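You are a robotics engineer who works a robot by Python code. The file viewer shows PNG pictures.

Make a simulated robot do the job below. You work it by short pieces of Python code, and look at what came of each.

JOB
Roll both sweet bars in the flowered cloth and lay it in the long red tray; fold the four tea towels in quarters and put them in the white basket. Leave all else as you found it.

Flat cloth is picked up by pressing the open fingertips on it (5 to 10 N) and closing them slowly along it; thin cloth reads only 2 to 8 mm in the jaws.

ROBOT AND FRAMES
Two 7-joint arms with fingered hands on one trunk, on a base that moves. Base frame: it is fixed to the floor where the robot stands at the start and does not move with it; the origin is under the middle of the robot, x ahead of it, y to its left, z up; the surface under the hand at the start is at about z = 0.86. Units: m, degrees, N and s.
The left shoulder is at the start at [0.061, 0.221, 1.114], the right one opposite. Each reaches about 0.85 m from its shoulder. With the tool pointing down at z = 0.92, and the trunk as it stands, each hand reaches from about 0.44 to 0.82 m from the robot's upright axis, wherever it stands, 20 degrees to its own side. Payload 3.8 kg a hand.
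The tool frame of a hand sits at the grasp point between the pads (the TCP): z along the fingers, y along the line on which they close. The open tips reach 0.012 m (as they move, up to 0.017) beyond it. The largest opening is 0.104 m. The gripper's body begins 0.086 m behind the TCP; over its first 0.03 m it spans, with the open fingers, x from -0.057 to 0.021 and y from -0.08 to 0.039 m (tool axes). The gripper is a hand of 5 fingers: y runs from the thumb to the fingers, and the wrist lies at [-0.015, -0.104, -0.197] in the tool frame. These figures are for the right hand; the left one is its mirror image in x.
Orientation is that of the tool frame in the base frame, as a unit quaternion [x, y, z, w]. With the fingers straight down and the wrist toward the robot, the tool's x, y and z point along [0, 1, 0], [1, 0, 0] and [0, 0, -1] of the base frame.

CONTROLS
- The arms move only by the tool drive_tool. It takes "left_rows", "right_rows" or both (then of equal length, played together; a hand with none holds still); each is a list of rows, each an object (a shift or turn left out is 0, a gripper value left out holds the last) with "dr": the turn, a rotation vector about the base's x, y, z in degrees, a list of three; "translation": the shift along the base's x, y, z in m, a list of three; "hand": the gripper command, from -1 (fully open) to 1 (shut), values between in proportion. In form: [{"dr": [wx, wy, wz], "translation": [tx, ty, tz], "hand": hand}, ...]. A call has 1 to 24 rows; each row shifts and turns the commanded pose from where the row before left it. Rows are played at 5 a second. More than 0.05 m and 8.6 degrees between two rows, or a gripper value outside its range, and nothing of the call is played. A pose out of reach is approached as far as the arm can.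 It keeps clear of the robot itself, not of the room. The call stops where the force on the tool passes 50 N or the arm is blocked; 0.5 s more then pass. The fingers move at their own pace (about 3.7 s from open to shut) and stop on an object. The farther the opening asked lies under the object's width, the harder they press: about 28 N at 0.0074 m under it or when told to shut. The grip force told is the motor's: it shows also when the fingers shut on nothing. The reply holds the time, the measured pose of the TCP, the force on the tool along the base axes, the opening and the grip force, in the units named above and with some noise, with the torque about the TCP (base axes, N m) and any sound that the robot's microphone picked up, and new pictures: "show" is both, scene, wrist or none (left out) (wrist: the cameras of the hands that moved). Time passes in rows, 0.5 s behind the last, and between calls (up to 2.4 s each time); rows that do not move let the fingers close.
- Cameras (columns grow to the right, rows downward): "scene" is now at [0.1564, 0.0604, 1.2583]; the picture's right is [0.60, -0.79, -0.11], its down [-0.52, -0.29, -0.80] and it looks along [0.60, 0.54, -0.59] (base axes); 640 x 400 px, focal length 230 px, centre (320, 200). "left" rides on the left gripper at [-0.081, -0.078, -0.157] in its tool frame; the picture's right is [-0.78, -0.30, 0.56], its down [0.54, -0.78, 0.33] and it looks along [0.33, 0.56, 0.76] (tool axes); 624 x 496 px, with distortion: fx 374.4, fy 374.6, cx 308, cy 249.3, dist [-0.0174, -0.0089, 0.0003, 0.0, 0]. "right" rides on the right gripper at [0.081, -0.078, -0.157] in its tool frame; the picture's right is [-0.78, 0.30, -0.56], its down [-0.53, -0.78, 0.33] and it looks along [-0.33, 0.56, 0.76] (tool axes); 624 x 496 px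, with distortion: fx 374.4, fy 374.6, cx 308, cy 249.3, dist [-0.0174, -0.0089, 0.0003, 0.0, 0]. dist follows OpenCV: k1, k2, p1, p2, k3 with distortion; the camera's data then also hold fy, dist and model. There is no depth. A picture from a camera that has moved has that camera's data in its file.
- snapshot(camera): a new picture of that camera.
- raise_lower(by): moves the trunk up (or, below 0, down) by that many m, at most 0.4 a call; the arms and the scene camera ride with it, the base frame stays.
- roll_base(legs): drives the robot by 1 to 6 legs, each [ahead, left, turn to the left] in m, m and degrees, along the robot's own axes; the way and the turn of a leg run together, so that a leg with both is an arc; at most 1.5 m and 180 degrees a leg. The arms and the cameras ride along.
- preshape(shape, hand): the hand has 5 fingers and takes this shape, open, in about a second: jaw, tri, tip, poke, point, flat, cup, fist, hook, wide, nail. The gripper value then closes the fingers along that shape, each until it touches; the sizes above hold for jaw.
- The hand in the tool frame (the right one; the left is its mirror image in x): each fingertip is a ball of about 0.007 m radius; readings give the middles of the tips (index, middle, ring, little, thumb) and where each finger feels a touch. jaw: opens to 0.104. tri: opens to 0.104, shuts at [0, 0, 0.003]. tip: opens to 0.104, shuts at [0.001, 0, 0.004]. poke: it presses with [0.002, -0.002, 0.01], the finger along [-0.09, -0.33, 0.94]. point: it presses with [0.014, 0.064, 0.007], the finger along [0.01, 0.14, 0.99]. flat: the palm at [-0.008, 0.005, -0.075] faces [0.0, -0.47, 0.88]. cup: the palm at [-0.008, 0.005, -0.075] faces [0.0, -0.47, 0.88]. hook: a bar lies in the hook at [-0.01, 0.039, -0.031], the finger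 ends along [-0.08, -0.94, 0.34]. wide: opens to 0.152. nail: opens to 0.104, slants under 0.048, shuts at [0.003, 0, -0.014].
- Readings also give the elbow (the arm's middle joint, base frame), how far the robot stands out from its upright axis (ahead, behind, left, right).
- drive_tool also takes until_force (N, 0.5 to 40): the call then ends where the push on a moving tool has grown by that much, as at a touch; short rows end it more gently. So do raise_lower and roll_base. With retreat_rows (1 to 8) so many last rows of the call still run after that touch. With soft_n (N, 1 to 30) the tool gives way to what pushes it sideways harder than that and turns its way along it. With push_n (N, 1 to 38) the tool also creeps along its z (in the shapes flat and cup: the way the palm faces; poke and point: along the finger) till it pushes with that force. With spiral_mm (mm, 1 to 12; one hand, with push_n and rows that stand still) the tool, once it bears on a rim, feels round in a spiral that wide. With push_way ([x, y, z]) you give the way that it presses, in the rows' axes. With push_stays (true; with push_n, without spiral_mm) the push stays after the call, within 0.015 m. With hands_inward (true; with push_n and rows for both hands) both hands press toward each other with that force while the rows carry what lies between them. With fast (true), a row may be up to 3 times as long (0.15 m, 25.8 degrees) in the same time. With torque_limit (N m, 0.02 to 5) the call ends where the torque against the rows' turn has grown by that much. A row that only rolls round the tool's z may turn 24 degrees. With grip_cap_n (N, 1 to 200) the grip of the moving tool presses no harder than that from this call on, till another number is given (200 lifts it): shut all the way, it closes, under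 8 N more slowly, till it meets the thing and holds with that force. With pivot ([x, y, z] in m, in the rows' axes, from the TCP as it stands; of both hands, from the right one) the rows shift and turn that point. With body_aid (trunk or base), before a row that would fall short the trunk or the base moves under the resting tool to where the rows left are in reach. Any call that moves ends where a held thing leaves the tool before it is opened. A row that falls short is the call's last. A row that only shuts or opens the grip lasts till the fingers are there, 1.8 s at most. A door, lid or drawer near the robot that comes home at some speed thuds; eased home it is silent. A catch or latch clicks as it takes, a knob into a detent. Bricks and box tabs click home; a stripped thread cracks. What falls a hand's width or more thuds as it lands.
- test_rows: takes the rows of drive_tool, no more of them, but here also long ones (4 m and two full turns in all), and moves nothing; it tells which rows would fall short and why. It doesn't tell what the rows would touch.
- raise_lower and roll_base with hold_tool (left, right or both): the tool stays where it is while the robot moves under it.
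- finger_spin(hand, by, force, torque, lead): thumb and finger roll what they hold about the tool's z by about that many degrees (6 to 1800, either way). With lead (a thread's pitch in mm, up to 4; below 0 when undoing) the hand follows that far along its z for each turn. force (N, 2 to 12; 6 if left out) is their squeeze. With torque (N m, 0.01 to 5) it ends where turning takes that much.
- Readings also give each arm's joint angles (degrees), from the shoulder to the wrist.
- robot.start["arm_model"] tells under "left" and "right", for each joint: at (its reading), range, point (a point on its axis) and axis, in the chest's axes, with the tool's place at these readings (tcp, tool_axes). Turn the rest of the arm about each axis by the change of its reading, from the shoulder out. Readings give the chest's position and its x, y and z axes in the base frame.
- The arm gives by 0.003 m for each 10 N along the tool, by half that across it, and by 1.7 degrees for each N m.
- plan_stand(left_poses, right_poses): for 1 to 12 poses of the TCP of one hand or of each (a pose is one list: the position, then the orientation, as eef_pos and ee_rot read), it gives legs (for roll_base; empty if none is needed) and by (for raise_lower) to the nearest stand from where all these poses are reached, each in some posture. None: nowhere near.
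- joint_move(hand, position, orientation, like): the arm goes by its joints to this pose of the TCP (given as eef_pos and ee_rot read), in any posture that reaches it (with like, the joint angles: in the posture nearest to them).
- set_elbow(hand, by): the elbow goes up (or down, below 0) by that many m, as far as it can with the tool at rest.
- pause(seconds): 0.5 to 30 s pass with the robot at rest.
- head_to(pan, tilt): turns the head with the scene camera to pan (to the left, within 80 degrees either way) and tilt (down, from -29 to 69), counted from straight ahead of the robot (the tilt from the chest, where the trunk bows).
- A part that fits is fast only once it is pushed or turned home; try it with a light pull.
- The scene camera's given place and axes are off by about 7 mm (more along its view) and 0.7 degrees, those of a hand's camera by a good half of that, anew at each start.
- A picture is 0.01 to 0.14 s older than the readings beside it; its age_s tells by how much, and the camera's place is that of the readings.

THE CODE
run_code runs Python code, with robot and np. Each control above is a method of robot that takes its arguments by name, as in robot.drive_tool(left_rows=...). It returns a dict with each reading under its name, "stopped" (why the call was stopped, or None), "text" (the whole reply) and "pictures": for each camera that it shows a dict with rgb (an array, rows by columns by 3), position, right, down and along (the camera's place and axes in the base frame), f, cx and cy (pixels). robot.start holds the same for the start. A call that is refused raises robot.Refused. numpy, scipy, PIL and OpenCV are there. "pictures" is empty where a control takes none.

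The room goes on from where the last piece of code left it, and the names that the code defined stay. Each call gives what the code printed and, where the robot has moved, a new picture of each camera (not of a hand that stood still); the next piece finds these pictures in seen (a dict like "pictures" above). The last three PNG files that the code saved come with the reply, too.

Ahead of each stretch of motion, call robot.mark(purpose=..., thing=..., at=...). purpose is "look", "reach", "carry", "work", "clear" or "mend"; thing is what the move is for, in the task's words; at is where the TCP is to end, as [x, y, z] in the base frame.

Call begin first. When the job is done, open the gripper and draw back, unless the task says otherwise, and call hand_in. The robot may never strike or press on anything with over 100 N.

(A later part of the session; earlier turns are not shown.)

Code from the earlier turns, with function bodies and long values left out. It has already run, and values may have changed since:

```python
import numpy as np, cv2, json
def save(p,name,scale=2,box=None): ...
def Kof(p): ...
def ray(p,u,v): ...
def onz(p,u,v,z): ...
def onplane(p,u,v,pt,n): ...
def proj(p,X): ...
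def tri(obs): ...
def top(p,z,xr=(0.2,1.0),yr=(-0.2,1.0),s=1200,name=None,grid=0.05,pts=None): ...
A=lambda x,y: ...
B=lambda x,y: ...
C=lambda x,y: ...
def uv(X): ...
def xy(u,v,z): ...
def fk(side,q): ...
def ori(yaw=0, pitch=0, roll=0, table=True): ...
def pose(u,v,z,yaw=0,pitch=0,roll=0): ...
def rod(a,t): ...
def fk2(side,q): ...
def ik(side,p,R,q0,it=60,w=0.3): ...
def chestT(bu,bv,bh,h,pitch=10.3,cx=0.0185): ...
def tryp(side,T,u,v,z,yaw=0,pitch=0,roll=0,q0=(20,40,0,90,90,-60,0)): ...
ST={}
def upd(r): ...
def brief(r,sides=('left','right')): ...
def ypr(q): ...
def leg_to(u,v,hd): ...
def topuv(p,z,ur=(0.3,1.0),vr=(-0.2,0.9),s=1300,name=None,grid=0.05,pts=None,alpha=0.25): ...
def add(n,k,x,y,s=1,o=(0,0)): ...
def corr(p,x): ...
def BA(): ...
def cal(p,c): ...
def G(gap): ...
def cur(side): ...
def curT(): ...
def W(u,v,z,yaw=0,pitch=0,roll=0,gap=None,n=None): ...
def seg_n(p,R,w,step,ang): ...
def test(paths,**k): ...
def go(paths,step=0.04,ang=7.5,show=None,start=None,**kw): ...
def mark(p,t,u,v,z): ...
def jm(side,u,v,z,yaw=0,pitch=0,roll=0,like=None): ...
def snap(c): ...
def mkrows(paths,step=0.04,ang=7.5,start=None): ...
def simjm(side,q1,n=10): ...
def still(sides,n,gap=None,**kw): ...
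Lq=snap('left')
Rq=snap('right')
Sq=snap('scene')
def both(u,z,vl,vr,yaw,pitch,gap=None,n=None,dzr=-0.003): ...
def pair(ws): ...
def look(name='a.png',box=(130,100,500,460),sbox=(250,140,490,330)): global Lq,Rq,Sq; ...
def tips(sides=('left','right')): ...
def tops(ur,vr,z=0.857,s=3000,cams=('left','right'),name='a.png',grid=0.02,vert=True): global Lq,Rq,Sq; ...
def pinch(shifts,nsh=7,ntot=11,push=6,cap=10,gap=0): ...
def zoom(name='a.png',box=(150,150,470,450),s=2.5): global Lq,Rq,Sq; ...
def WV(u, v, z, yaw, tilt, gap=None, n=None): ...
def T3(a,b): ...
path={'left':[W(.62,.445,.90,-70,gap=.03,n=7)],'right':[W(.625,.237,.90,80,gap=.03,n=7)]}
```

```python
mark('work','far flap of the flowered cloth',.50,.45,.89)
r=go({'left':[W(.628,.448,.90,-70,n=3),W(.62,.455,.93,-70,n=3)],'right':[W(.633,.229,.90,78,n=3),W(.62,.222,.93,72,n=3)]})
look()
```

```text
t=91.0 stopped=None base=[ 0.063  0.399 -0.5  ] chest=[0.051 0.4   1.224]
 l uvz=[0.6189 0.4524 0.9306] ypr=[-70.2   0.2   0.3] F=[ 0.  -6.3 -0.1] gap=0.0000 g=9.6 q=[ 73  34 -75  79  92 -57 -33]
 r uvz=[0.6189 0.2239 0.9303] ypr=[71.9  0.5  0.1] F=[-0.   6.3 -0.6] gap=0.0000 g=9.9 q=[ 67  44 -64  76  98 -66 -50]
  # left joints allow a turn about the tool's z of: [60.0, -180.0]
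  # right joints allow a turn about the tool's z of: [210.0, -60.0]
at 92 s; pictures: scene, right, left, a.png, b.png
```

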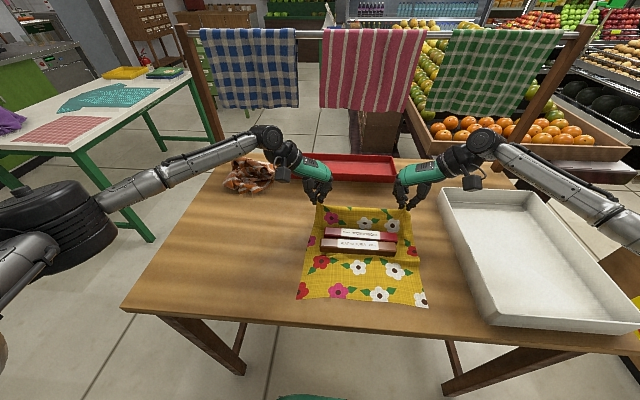

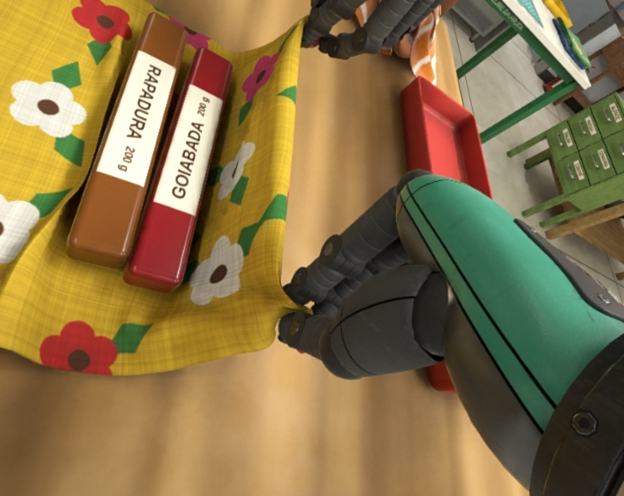

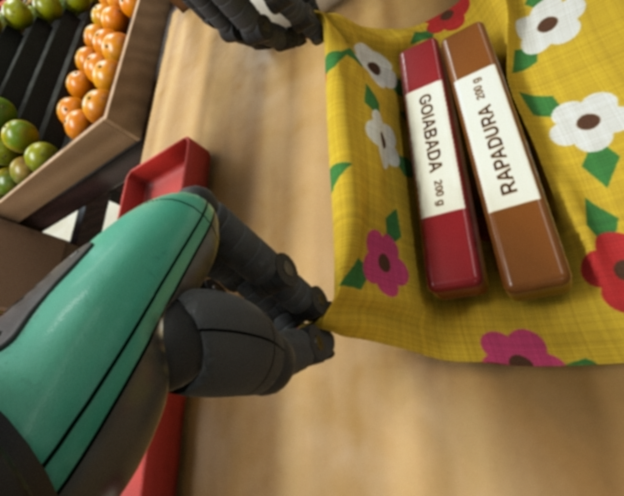

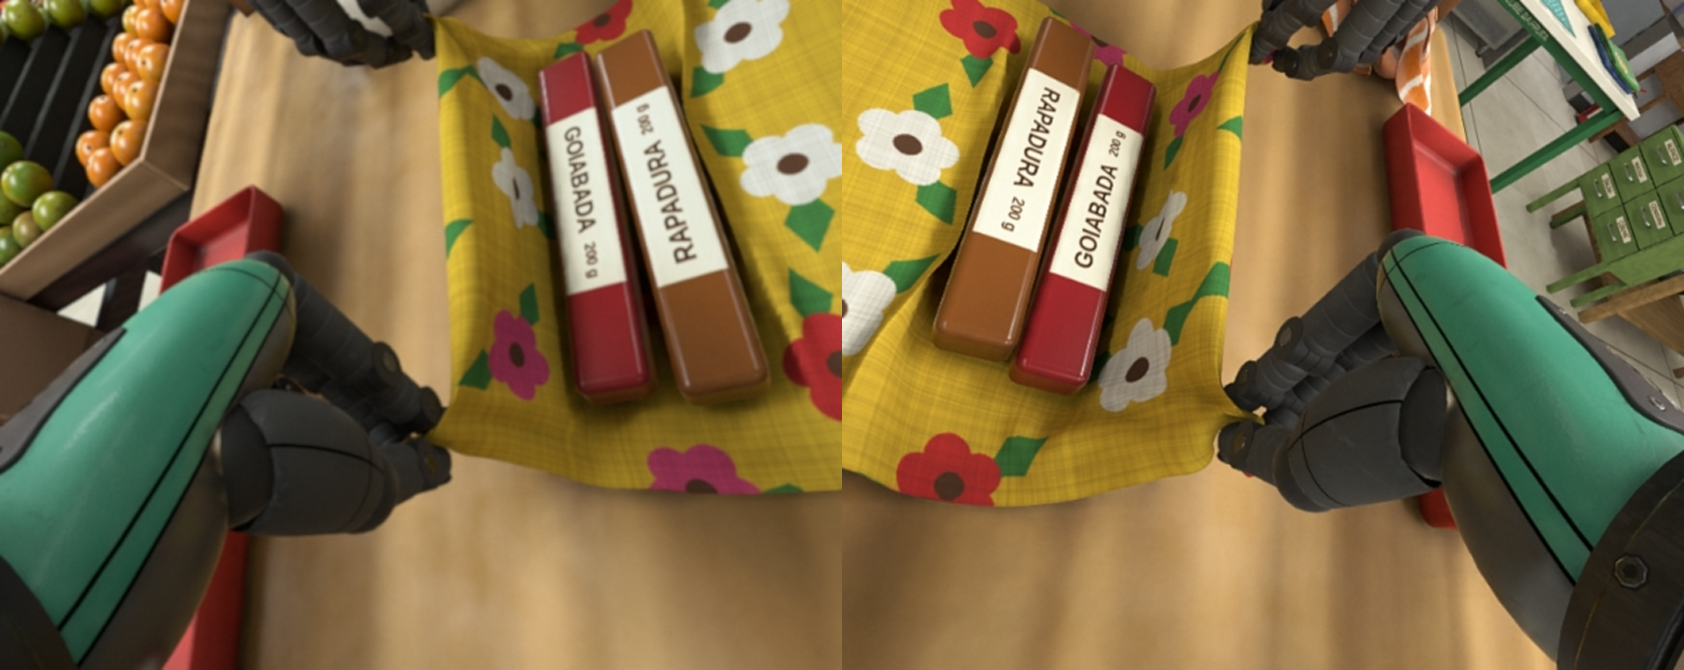

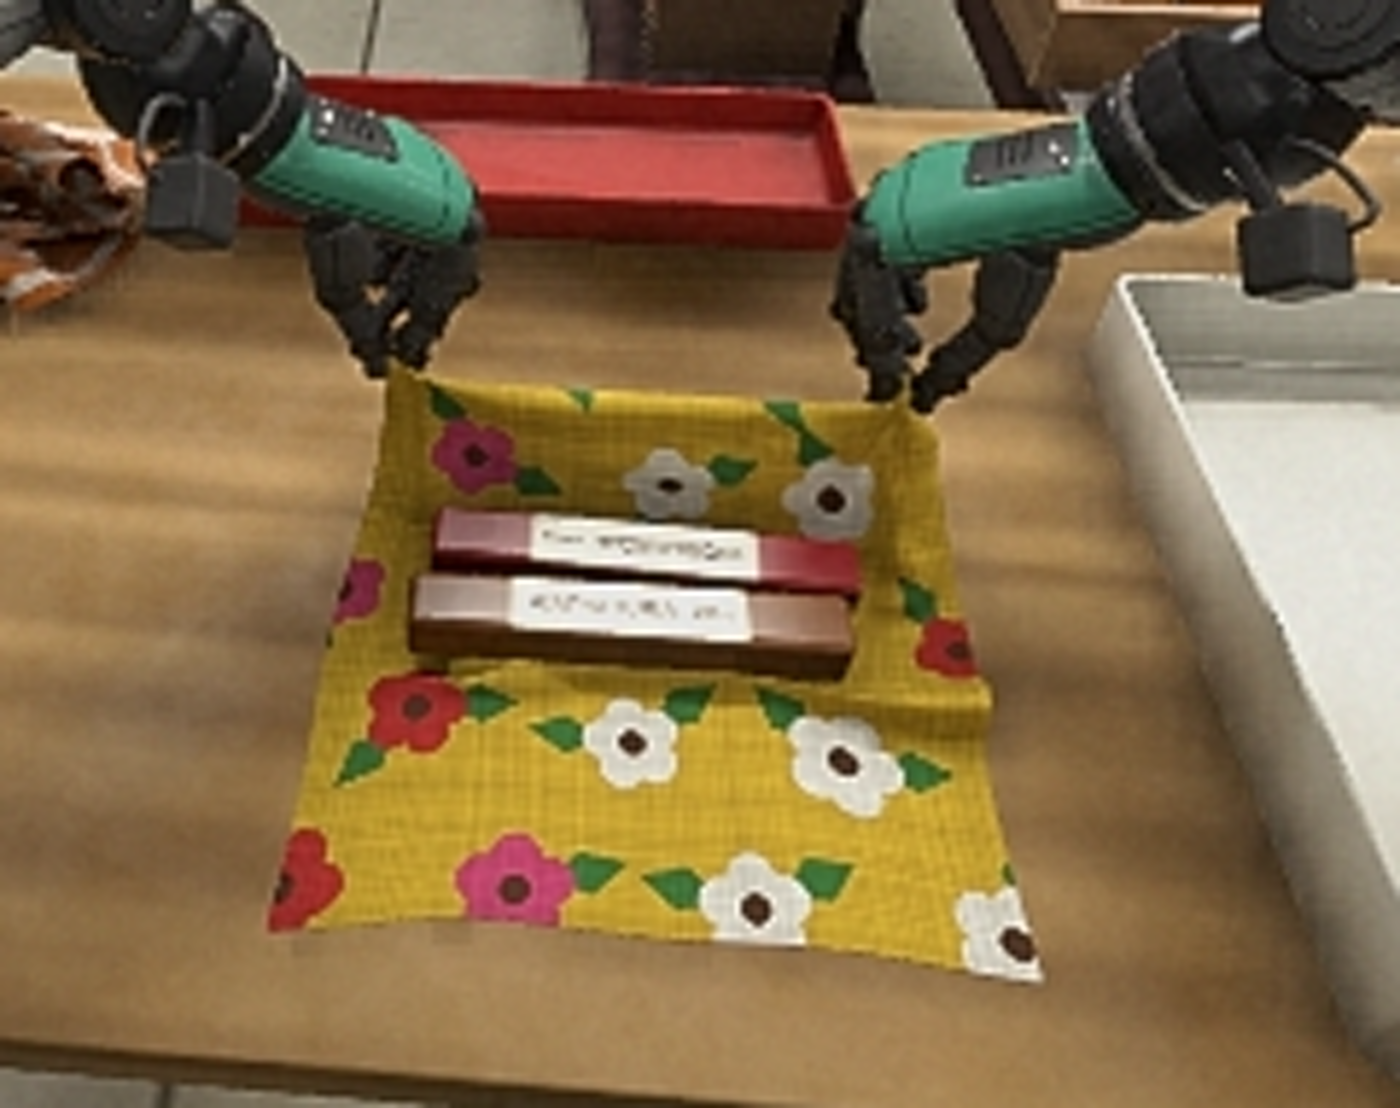

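```python
path={'left':[WV(.595,.449,.94,-68,8,n=2),WV(.56,.449,.938,-65,18,n=3),WV(.53,.449,.915,-62,26,n=3),WV(.51,.449,.893,-60,30,n=3)],
      'right':[WV(.595,.227,.94,70,8,n=2),WV(.56,.227,.938,66,18,n=3),WV(.53,.227,.915,63,26,n=3),WV(.507,.227,.893,60,30,n=3)]}
test(path); r=go(path); look()
```

```text
11 rows: every row is in reach
left fingertips at the last pose, as now bent (base frame): [[0.408, 0.538, 0.887], [0.422, 0.55, 0.896], [0.427, 0.563, 0.905], [0.432, 0.57, 0.922], [0.408, 0.551, 0.888]]
right fingertips at the last pose, as now bent (base frame): [[0.449, 0.33, 0.886], [0.463, 0.319, 0.894], [0.475, 0.313, 0.905], [0.483, 0.309, 0.923], [0.451, 0.314, 0.887]]
t=94.4 stopped=None base=[ 0.063  0.399 -0.5  ] chest=[0.05  0.4   1.225]
 l uvz=[0.5122 0.4514 0.897 ] ypr=[-63.5  14.7  26.9] F=[ 0.9 -0.9  6.7] gap=0.0000 g=9.5 q=[ 49  55 -76 124  14 -39  21]
 r uvz=[0.5082 0.226  0.8937] ypr=[ 63.4  14.2 -26.9] F=[1.6 2.2 1.8] gap=0.0000 g=9.9 q=[ 36  74 -62 125  34 -22   2]
  # left joints allow a turn about the tool's z of: [250.0, -150.0]
  # right joints allow a turn about the tool's z of: [170.0, 0.0]
at 95 s; pictures: scene, right, left, a.png, b.png
```

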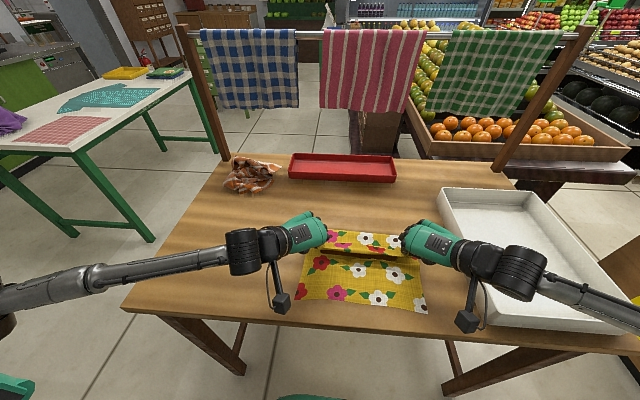

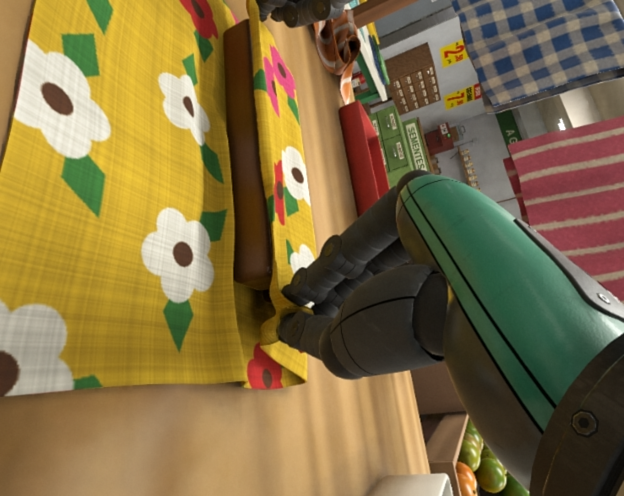

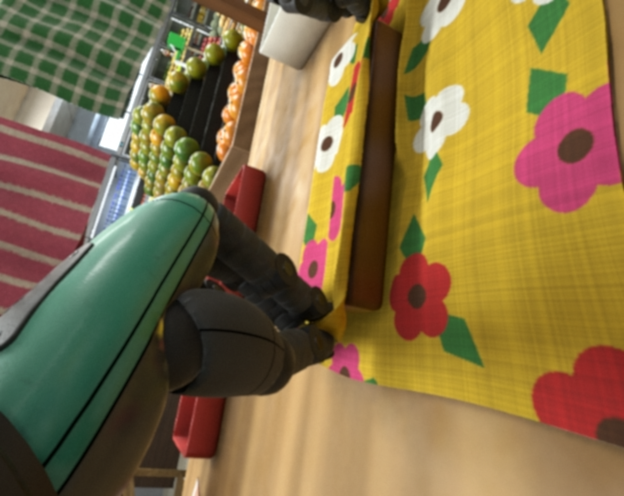

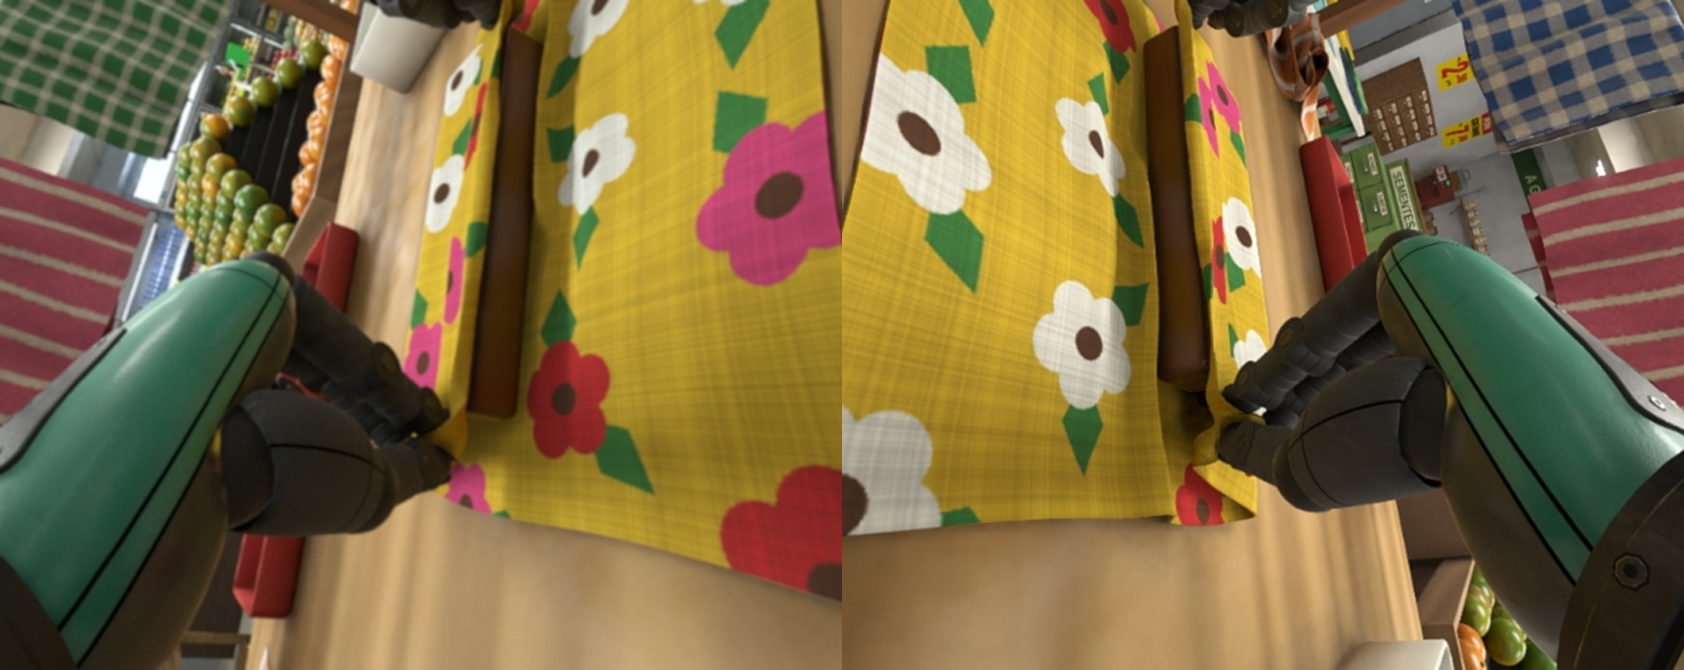

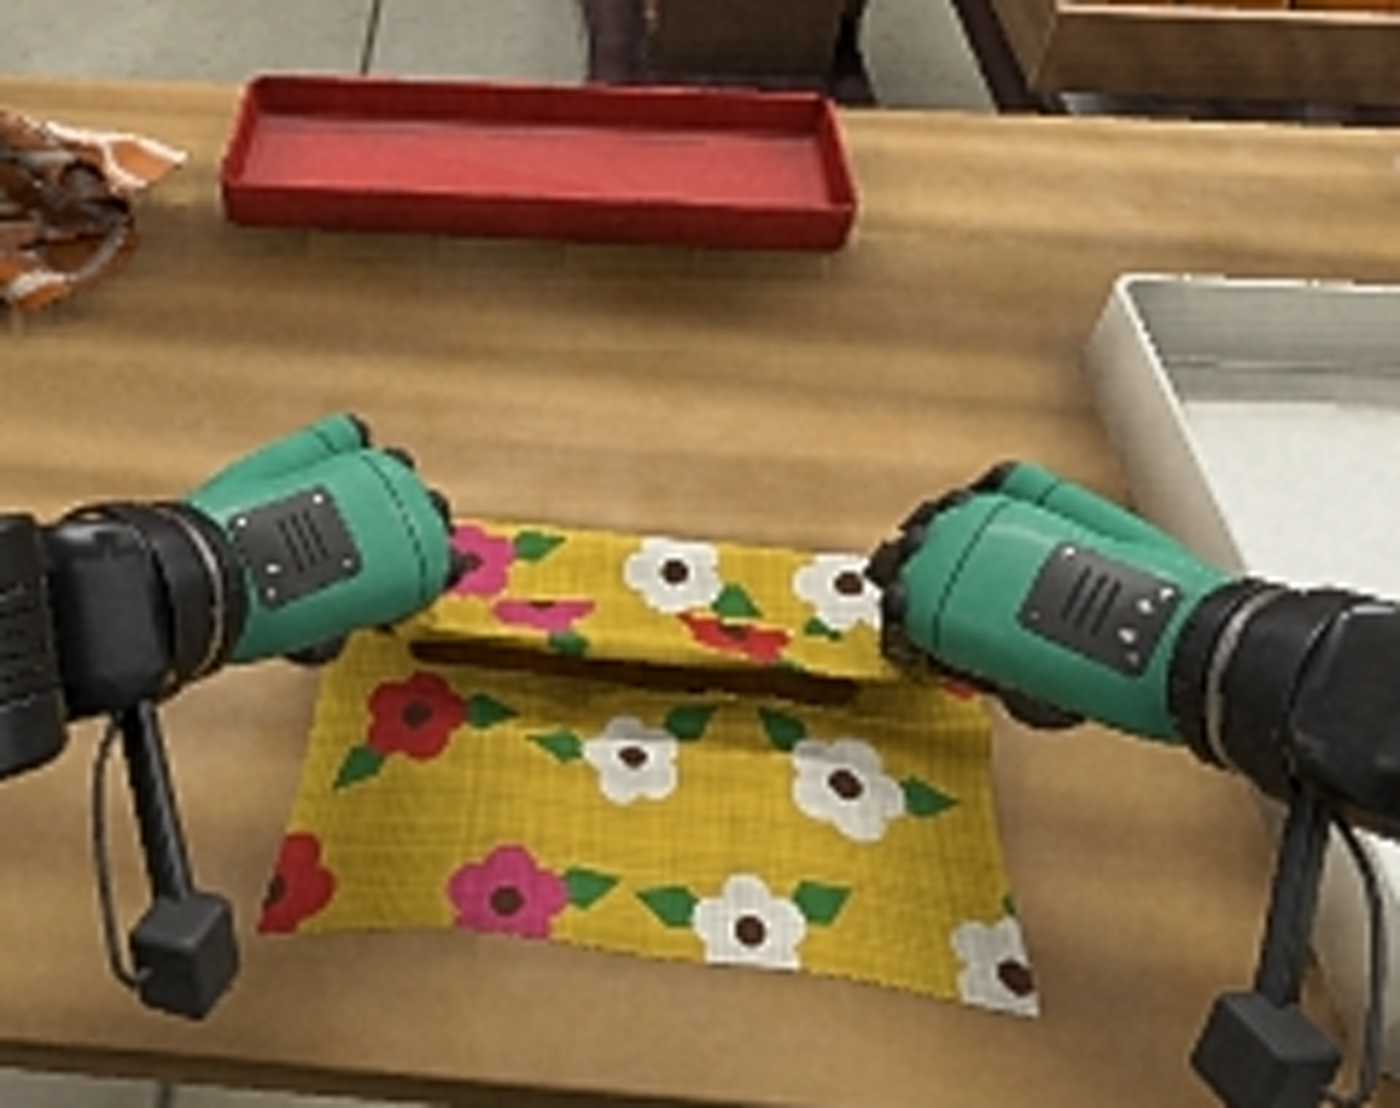

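```python
path={'left':[WV(.509,.449,.899,-60,30,n=1),WV(.509,.449,.899,-60,30,gap=.022,n=1),WV(.47,.449,.897,-60,26,n=4)],
      'right':[WV(.507,.227,.897,60,30,n=1),WV(.507,.227,.897,60,30,gap=.022,n=1),WV(.467,.227,.897,60,26,n=4)]}
r=go(path)
mark('reach','near edge of the flowered cloth',.40,.44,.87)
path={'left':[WV(.445,.45,.915,-65,14,n=2),WV(.42,.445,.915,-70,0,gap=.036,n=3)],'right':[WV(.445,.228,.915,65,14,n=2),WV(.42,.235,.915,70,0,gap=.036,n=3)]}
test(path)
r=go(path); look()
tops((0.35,0.62),(0.16,0.52),name='c.png',s=2200)
```

```text
t=100.0 stopped=None base=[ 0.063  0.399 -0.5  ] chest=[0.051 0.4   1.224]
 l uvz=[0.4679 0.4494 0.8927] ypr=[-62.4  12.4  22.6] F=[-0.   0.3  0.2] gap=0.0216 g=0.1 q=[ 49  58 -78 131  16 -44  24]
 r uvz=[0.4669 0.2263 0.8965] ypr=[ 62.4  12.5 -22.8] F=[ 0.7 -1.   0.8] gap=0.0237 g=0.0 q=[ 34  79 -61 132  34 -24   5]
  # left joints allow a turn about the tool's z of: [260.0, -140.0]
  # right joints allow a turn about the tool's z of: [0.0, 0.0]
5 rows: every row is in reach
left fingertips at the last pose, as now bent (base frame): [[0.327, 0.501, 0.911], [0.341, 0.511, 0.911], [0.356, 0.518, 0.915], [0.369, 0.525, 0.927], [0.313, 0.536, 0.912]]
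right fingertips at the last pose, as now bent (base frame): [[0.361, 0.333, 0.911], [0.377, 0.33, 0.911], [0.393, 0.328, 0.915], [0.409, 0.329, 0.927], [0.361, 0.295, 0.912]]
t=101.6 stopped=None base=[ 0.063  0.399 -0.5  ] chest=[0.051 0.4   1.224]
 l uvz=[0.4203 0.444  0.9157] ypr=[-70.3  -0.1  -0.2] F=[-0.   0.3  0.1] gap=0.0336 g=0.1 q=[ 64  56 -79 127  69 -51  -1]
 r uvz=[0.4197 0.235  0.9148] ypr=[70.   0.1  0. ] F=[ 0.1 -0.2  0.1] gap=0.0373 g=0.0 q=[ 49  75 -62 127  87 -49 -27]
  # left joints allow a turn about the tool's z of: [190.0, -140.0]
  # right joints allow a turn about the tool's z of: [110.0, -180.0]
at 102 s; pictures: scene, right, left, a.png, b.png, c.png
```

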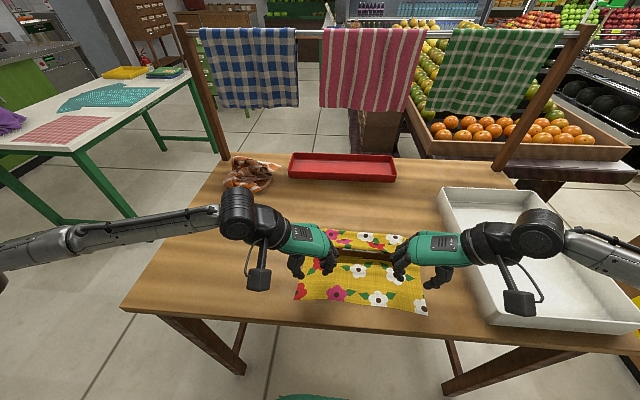

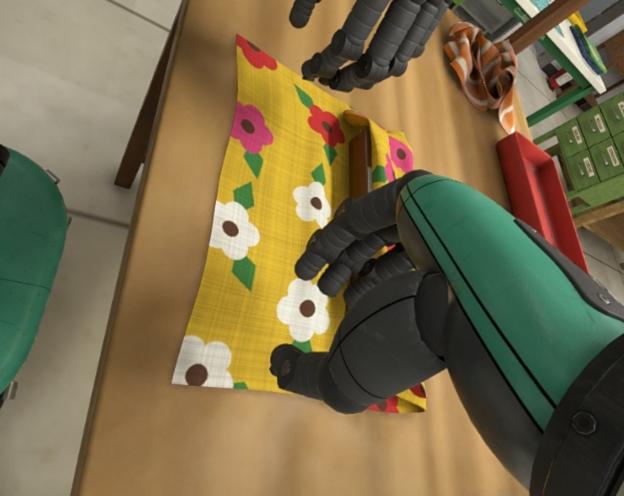

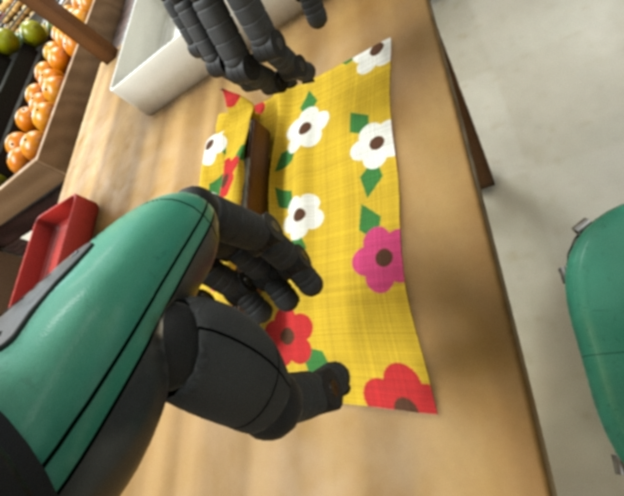

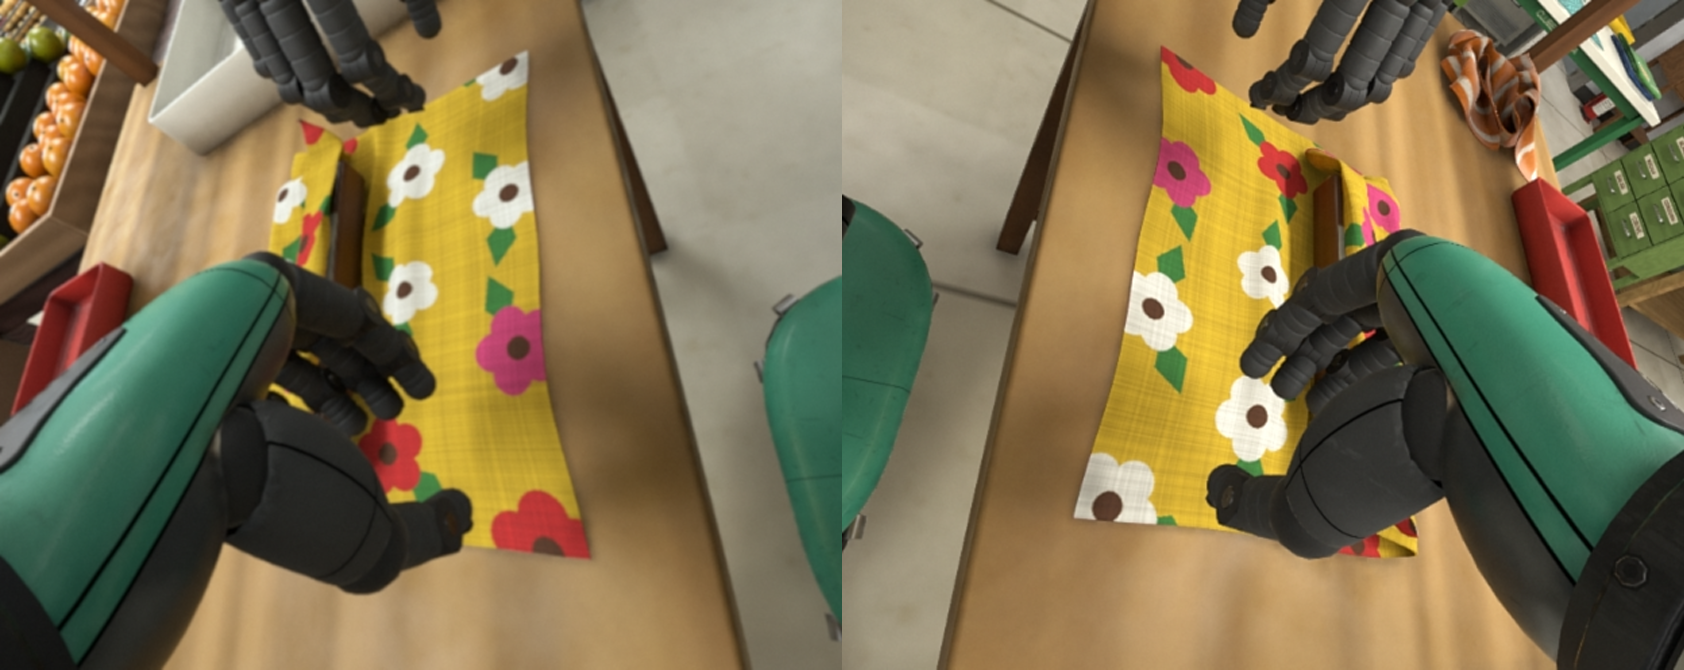

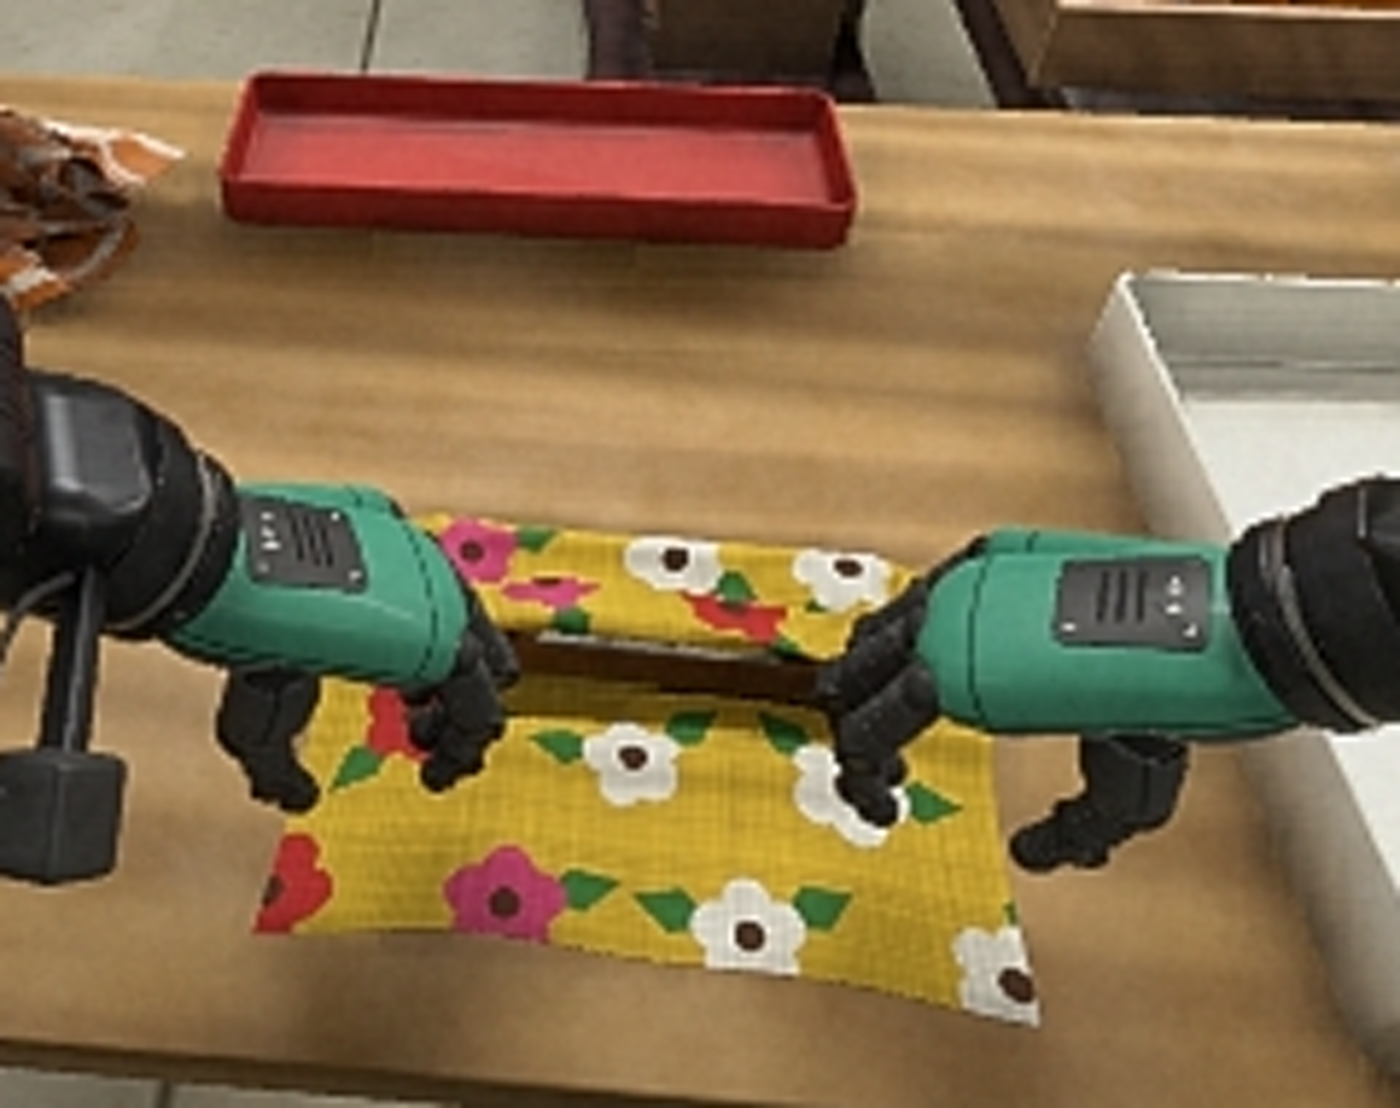

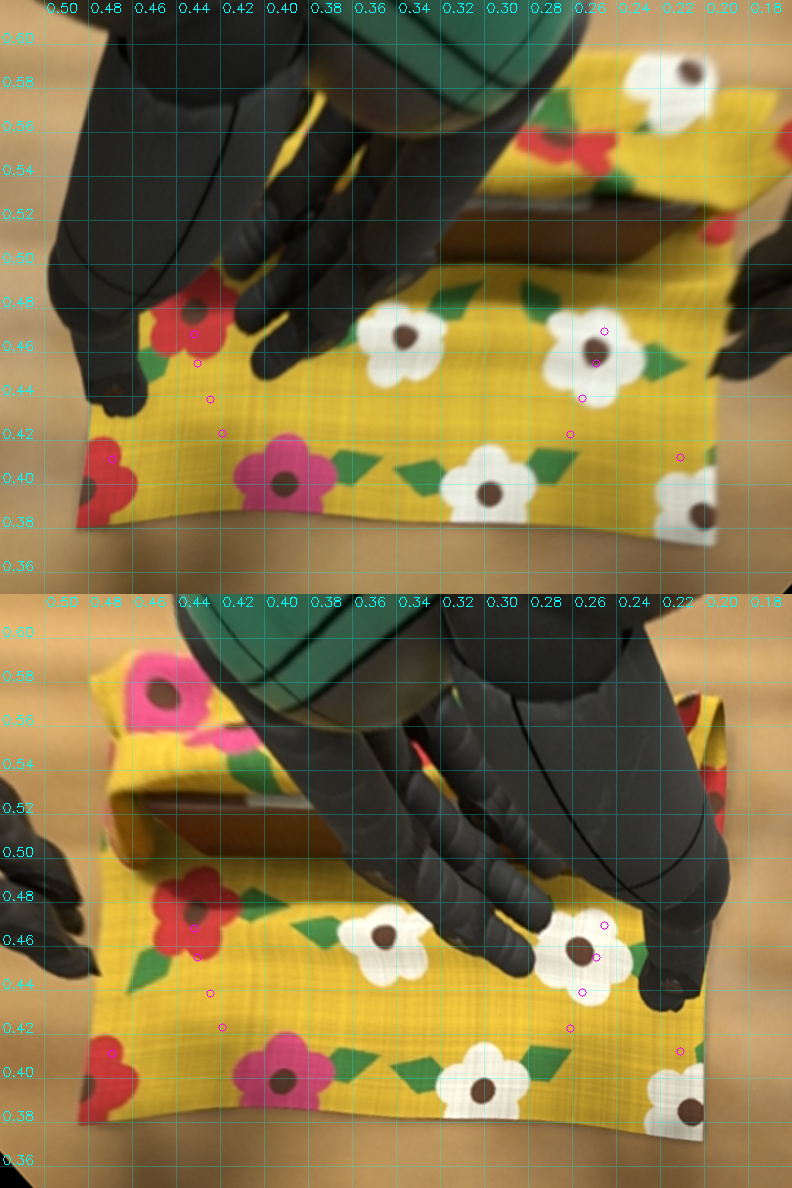

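```python
def B_(x,y,sbox=(250,140,490,330)):
    s=1400/(sbox[2]-sbox[0]); return (sbox[0]+(x+.5)/s-.5,sbox[1]+(y+.5)/s-.5)
def TT(*obs): X,e=tri(list(obs)); return np.round(uv(X),4),e
save(Lq,'a.png',6,(180,70,330,250)); save(Rq,'c.png',6,(320,90,450,220))
print(TT((Lq,214,146),(Sq,*B_(848,568))),TT((Rq,401,155),(Sq,*B_(472,550))))
print(TT((Lq,224,177),(Sq,*B_(737,607))),TT((Lq,256,121),(Sq,*B_(865,668))))
```

```text
(array([0.5456, 0.2508, 0.8874]), [0.0026, 0.0026]) (array([0.5468, 0.4147, 0.8824]), [0.0018, 0.0018])
(array([0.5169, 0.3024, 0.8955]), [0.0011, 0.0011]) (array([0.4911, 0.253 , 0.8917]), [0.0035, 0.0035])
at 102 s; pictures: a.png, c.png
```

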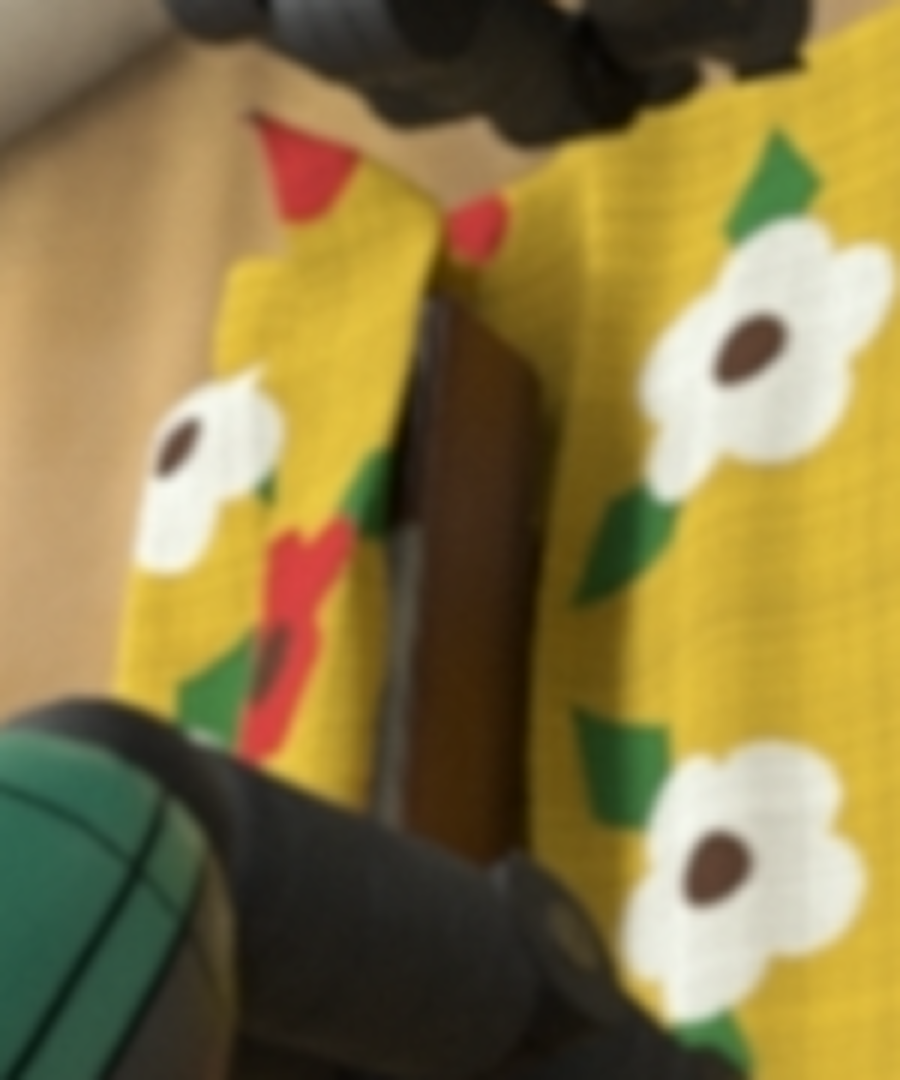

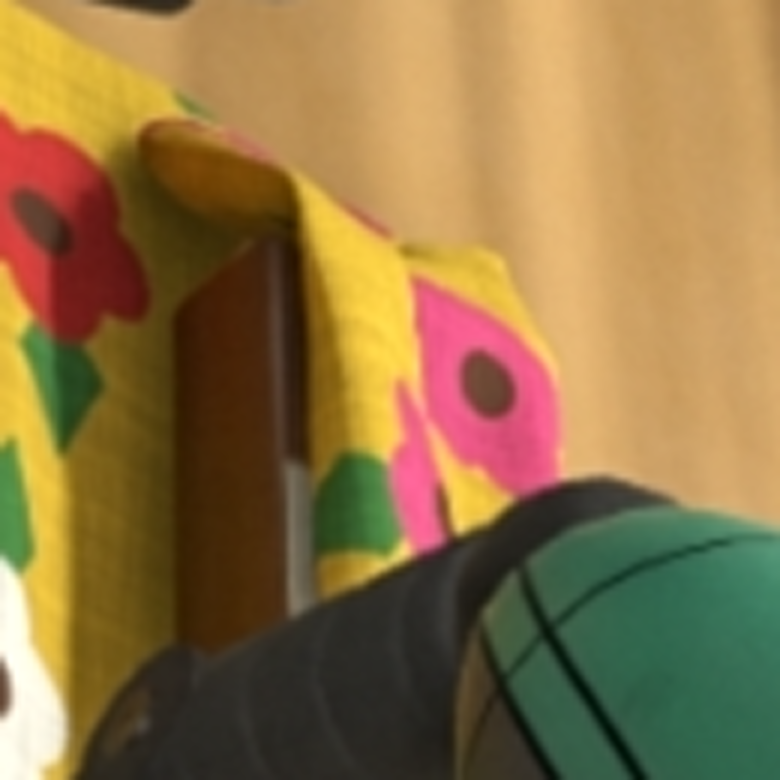

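```python
mark('work','hem of the inner flap',.48,.415,.893)
path={'left':[WV(.47,.43,.925,-70,8,n=2),WV(.521,.415,.915,-70,14,n=2),WV(.521,.415,.90,-70,14,n=2)],'right':[WV(.47,.245,.925,70,8,n=2),WV(.518,.257,.915,70,14,n=2),WV(.518,.257,.899,70,14,n=2)]}
r=go(path)
r=still(('left','right'),5,push_n=1.5)
def rel(d,n,**kw):
    a={s+'_rows':[{'translation':[float(x)/n for x in xy(*v)]} for i in range(n)] for s,v in d.items()}
    return brief(robot.drive_tool(**a,**kw),tuple(d))
r=rel({'left':(-.032,0,0),'right':(-.032,0,0)},6,push_n=1.5)
look()
```

```text
t=103.7 stopped=None base=[ 0.063  0.399 -0.5  ] chest=[0.051 0.4   1.224]
 l uvz=[0.5216 0.4158 0.8992] ypr=[-70.5   4.7  13.3] F=[-0.1  0.3  0.3] gap=0.0336 g=0.1 q=[ 64  45 -80 112  56 -45  -4]
 r uvz=[0.518  0.2567 0.8986] ypr=[ 70.7   4.7 -13.3] F=[ 0.3 -0.7  0.2] gap=0.0373 g=0.0 q=[ 51  63 -65 114  75 -42 -30]
  # left joints allow a turn about the tool's z of: [180.0, -130.0]
  # right joints allow a turn about the tool's z of: [130.0, -170.0]
t=105.0 stopped=None base=[ 0.063  0.399 -0.5  ] chest=[0.051 0.4   1.224]
 l uvz=[0.5217 0.4158 0.8977] ypr=[-70.5   4.7  13.3] F=[-0.3  0.3  0.8] gap=0.0336 g=0.0 q=[ 64  45 -80 112  56 -44  -4]
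 r uvz=[0.5184 0.2566 0.8975] ypr=[ 70.7   4.7 -13.4] F=[ 0.4 -0.5  0.5] gap=0.0373 g=0.2 q=[ 51  62 -65 114  75 -42 -30]
  # left_mean force: [-0.24, 0.16, 0.53]
  # right_mean force: [0.47, -0.51, 0.53]
  # left joints allow a turn about the tool's z of: [180.0, -130.0]
  # right joints allow a turn about the tool's z of: [130.0, -170.0]
t=106.7 stopped=None base=[ 0.063  0.399 -0.5  ] chest=[0.051 0.4   1.224]
 l uvz=[0.4915 0.415  0.8973] ypr=[-70.4   5.1  13.4] F=[1.7 0.2 4.7] gap=0.0352 g=0.1 q=[ 61  48 -79 118  50 -46   1]
 r uvz=[0.4868 0.2567 0.8946] ypr=[ 70.7   4.7 -13.4] F=[ 0.5 -0.6  0.4] gap=0.0373 g=0.1 q=[ 48  67 -65 121  71 -40 -26]
  # left joints allow a turn about the tool's z of: [190.0, -130.0]
  # right joints allow a turn about the tool's z of: [160.0, -180.0]
at 107 s; pictures: scene, right, left, a.png, b.png
```

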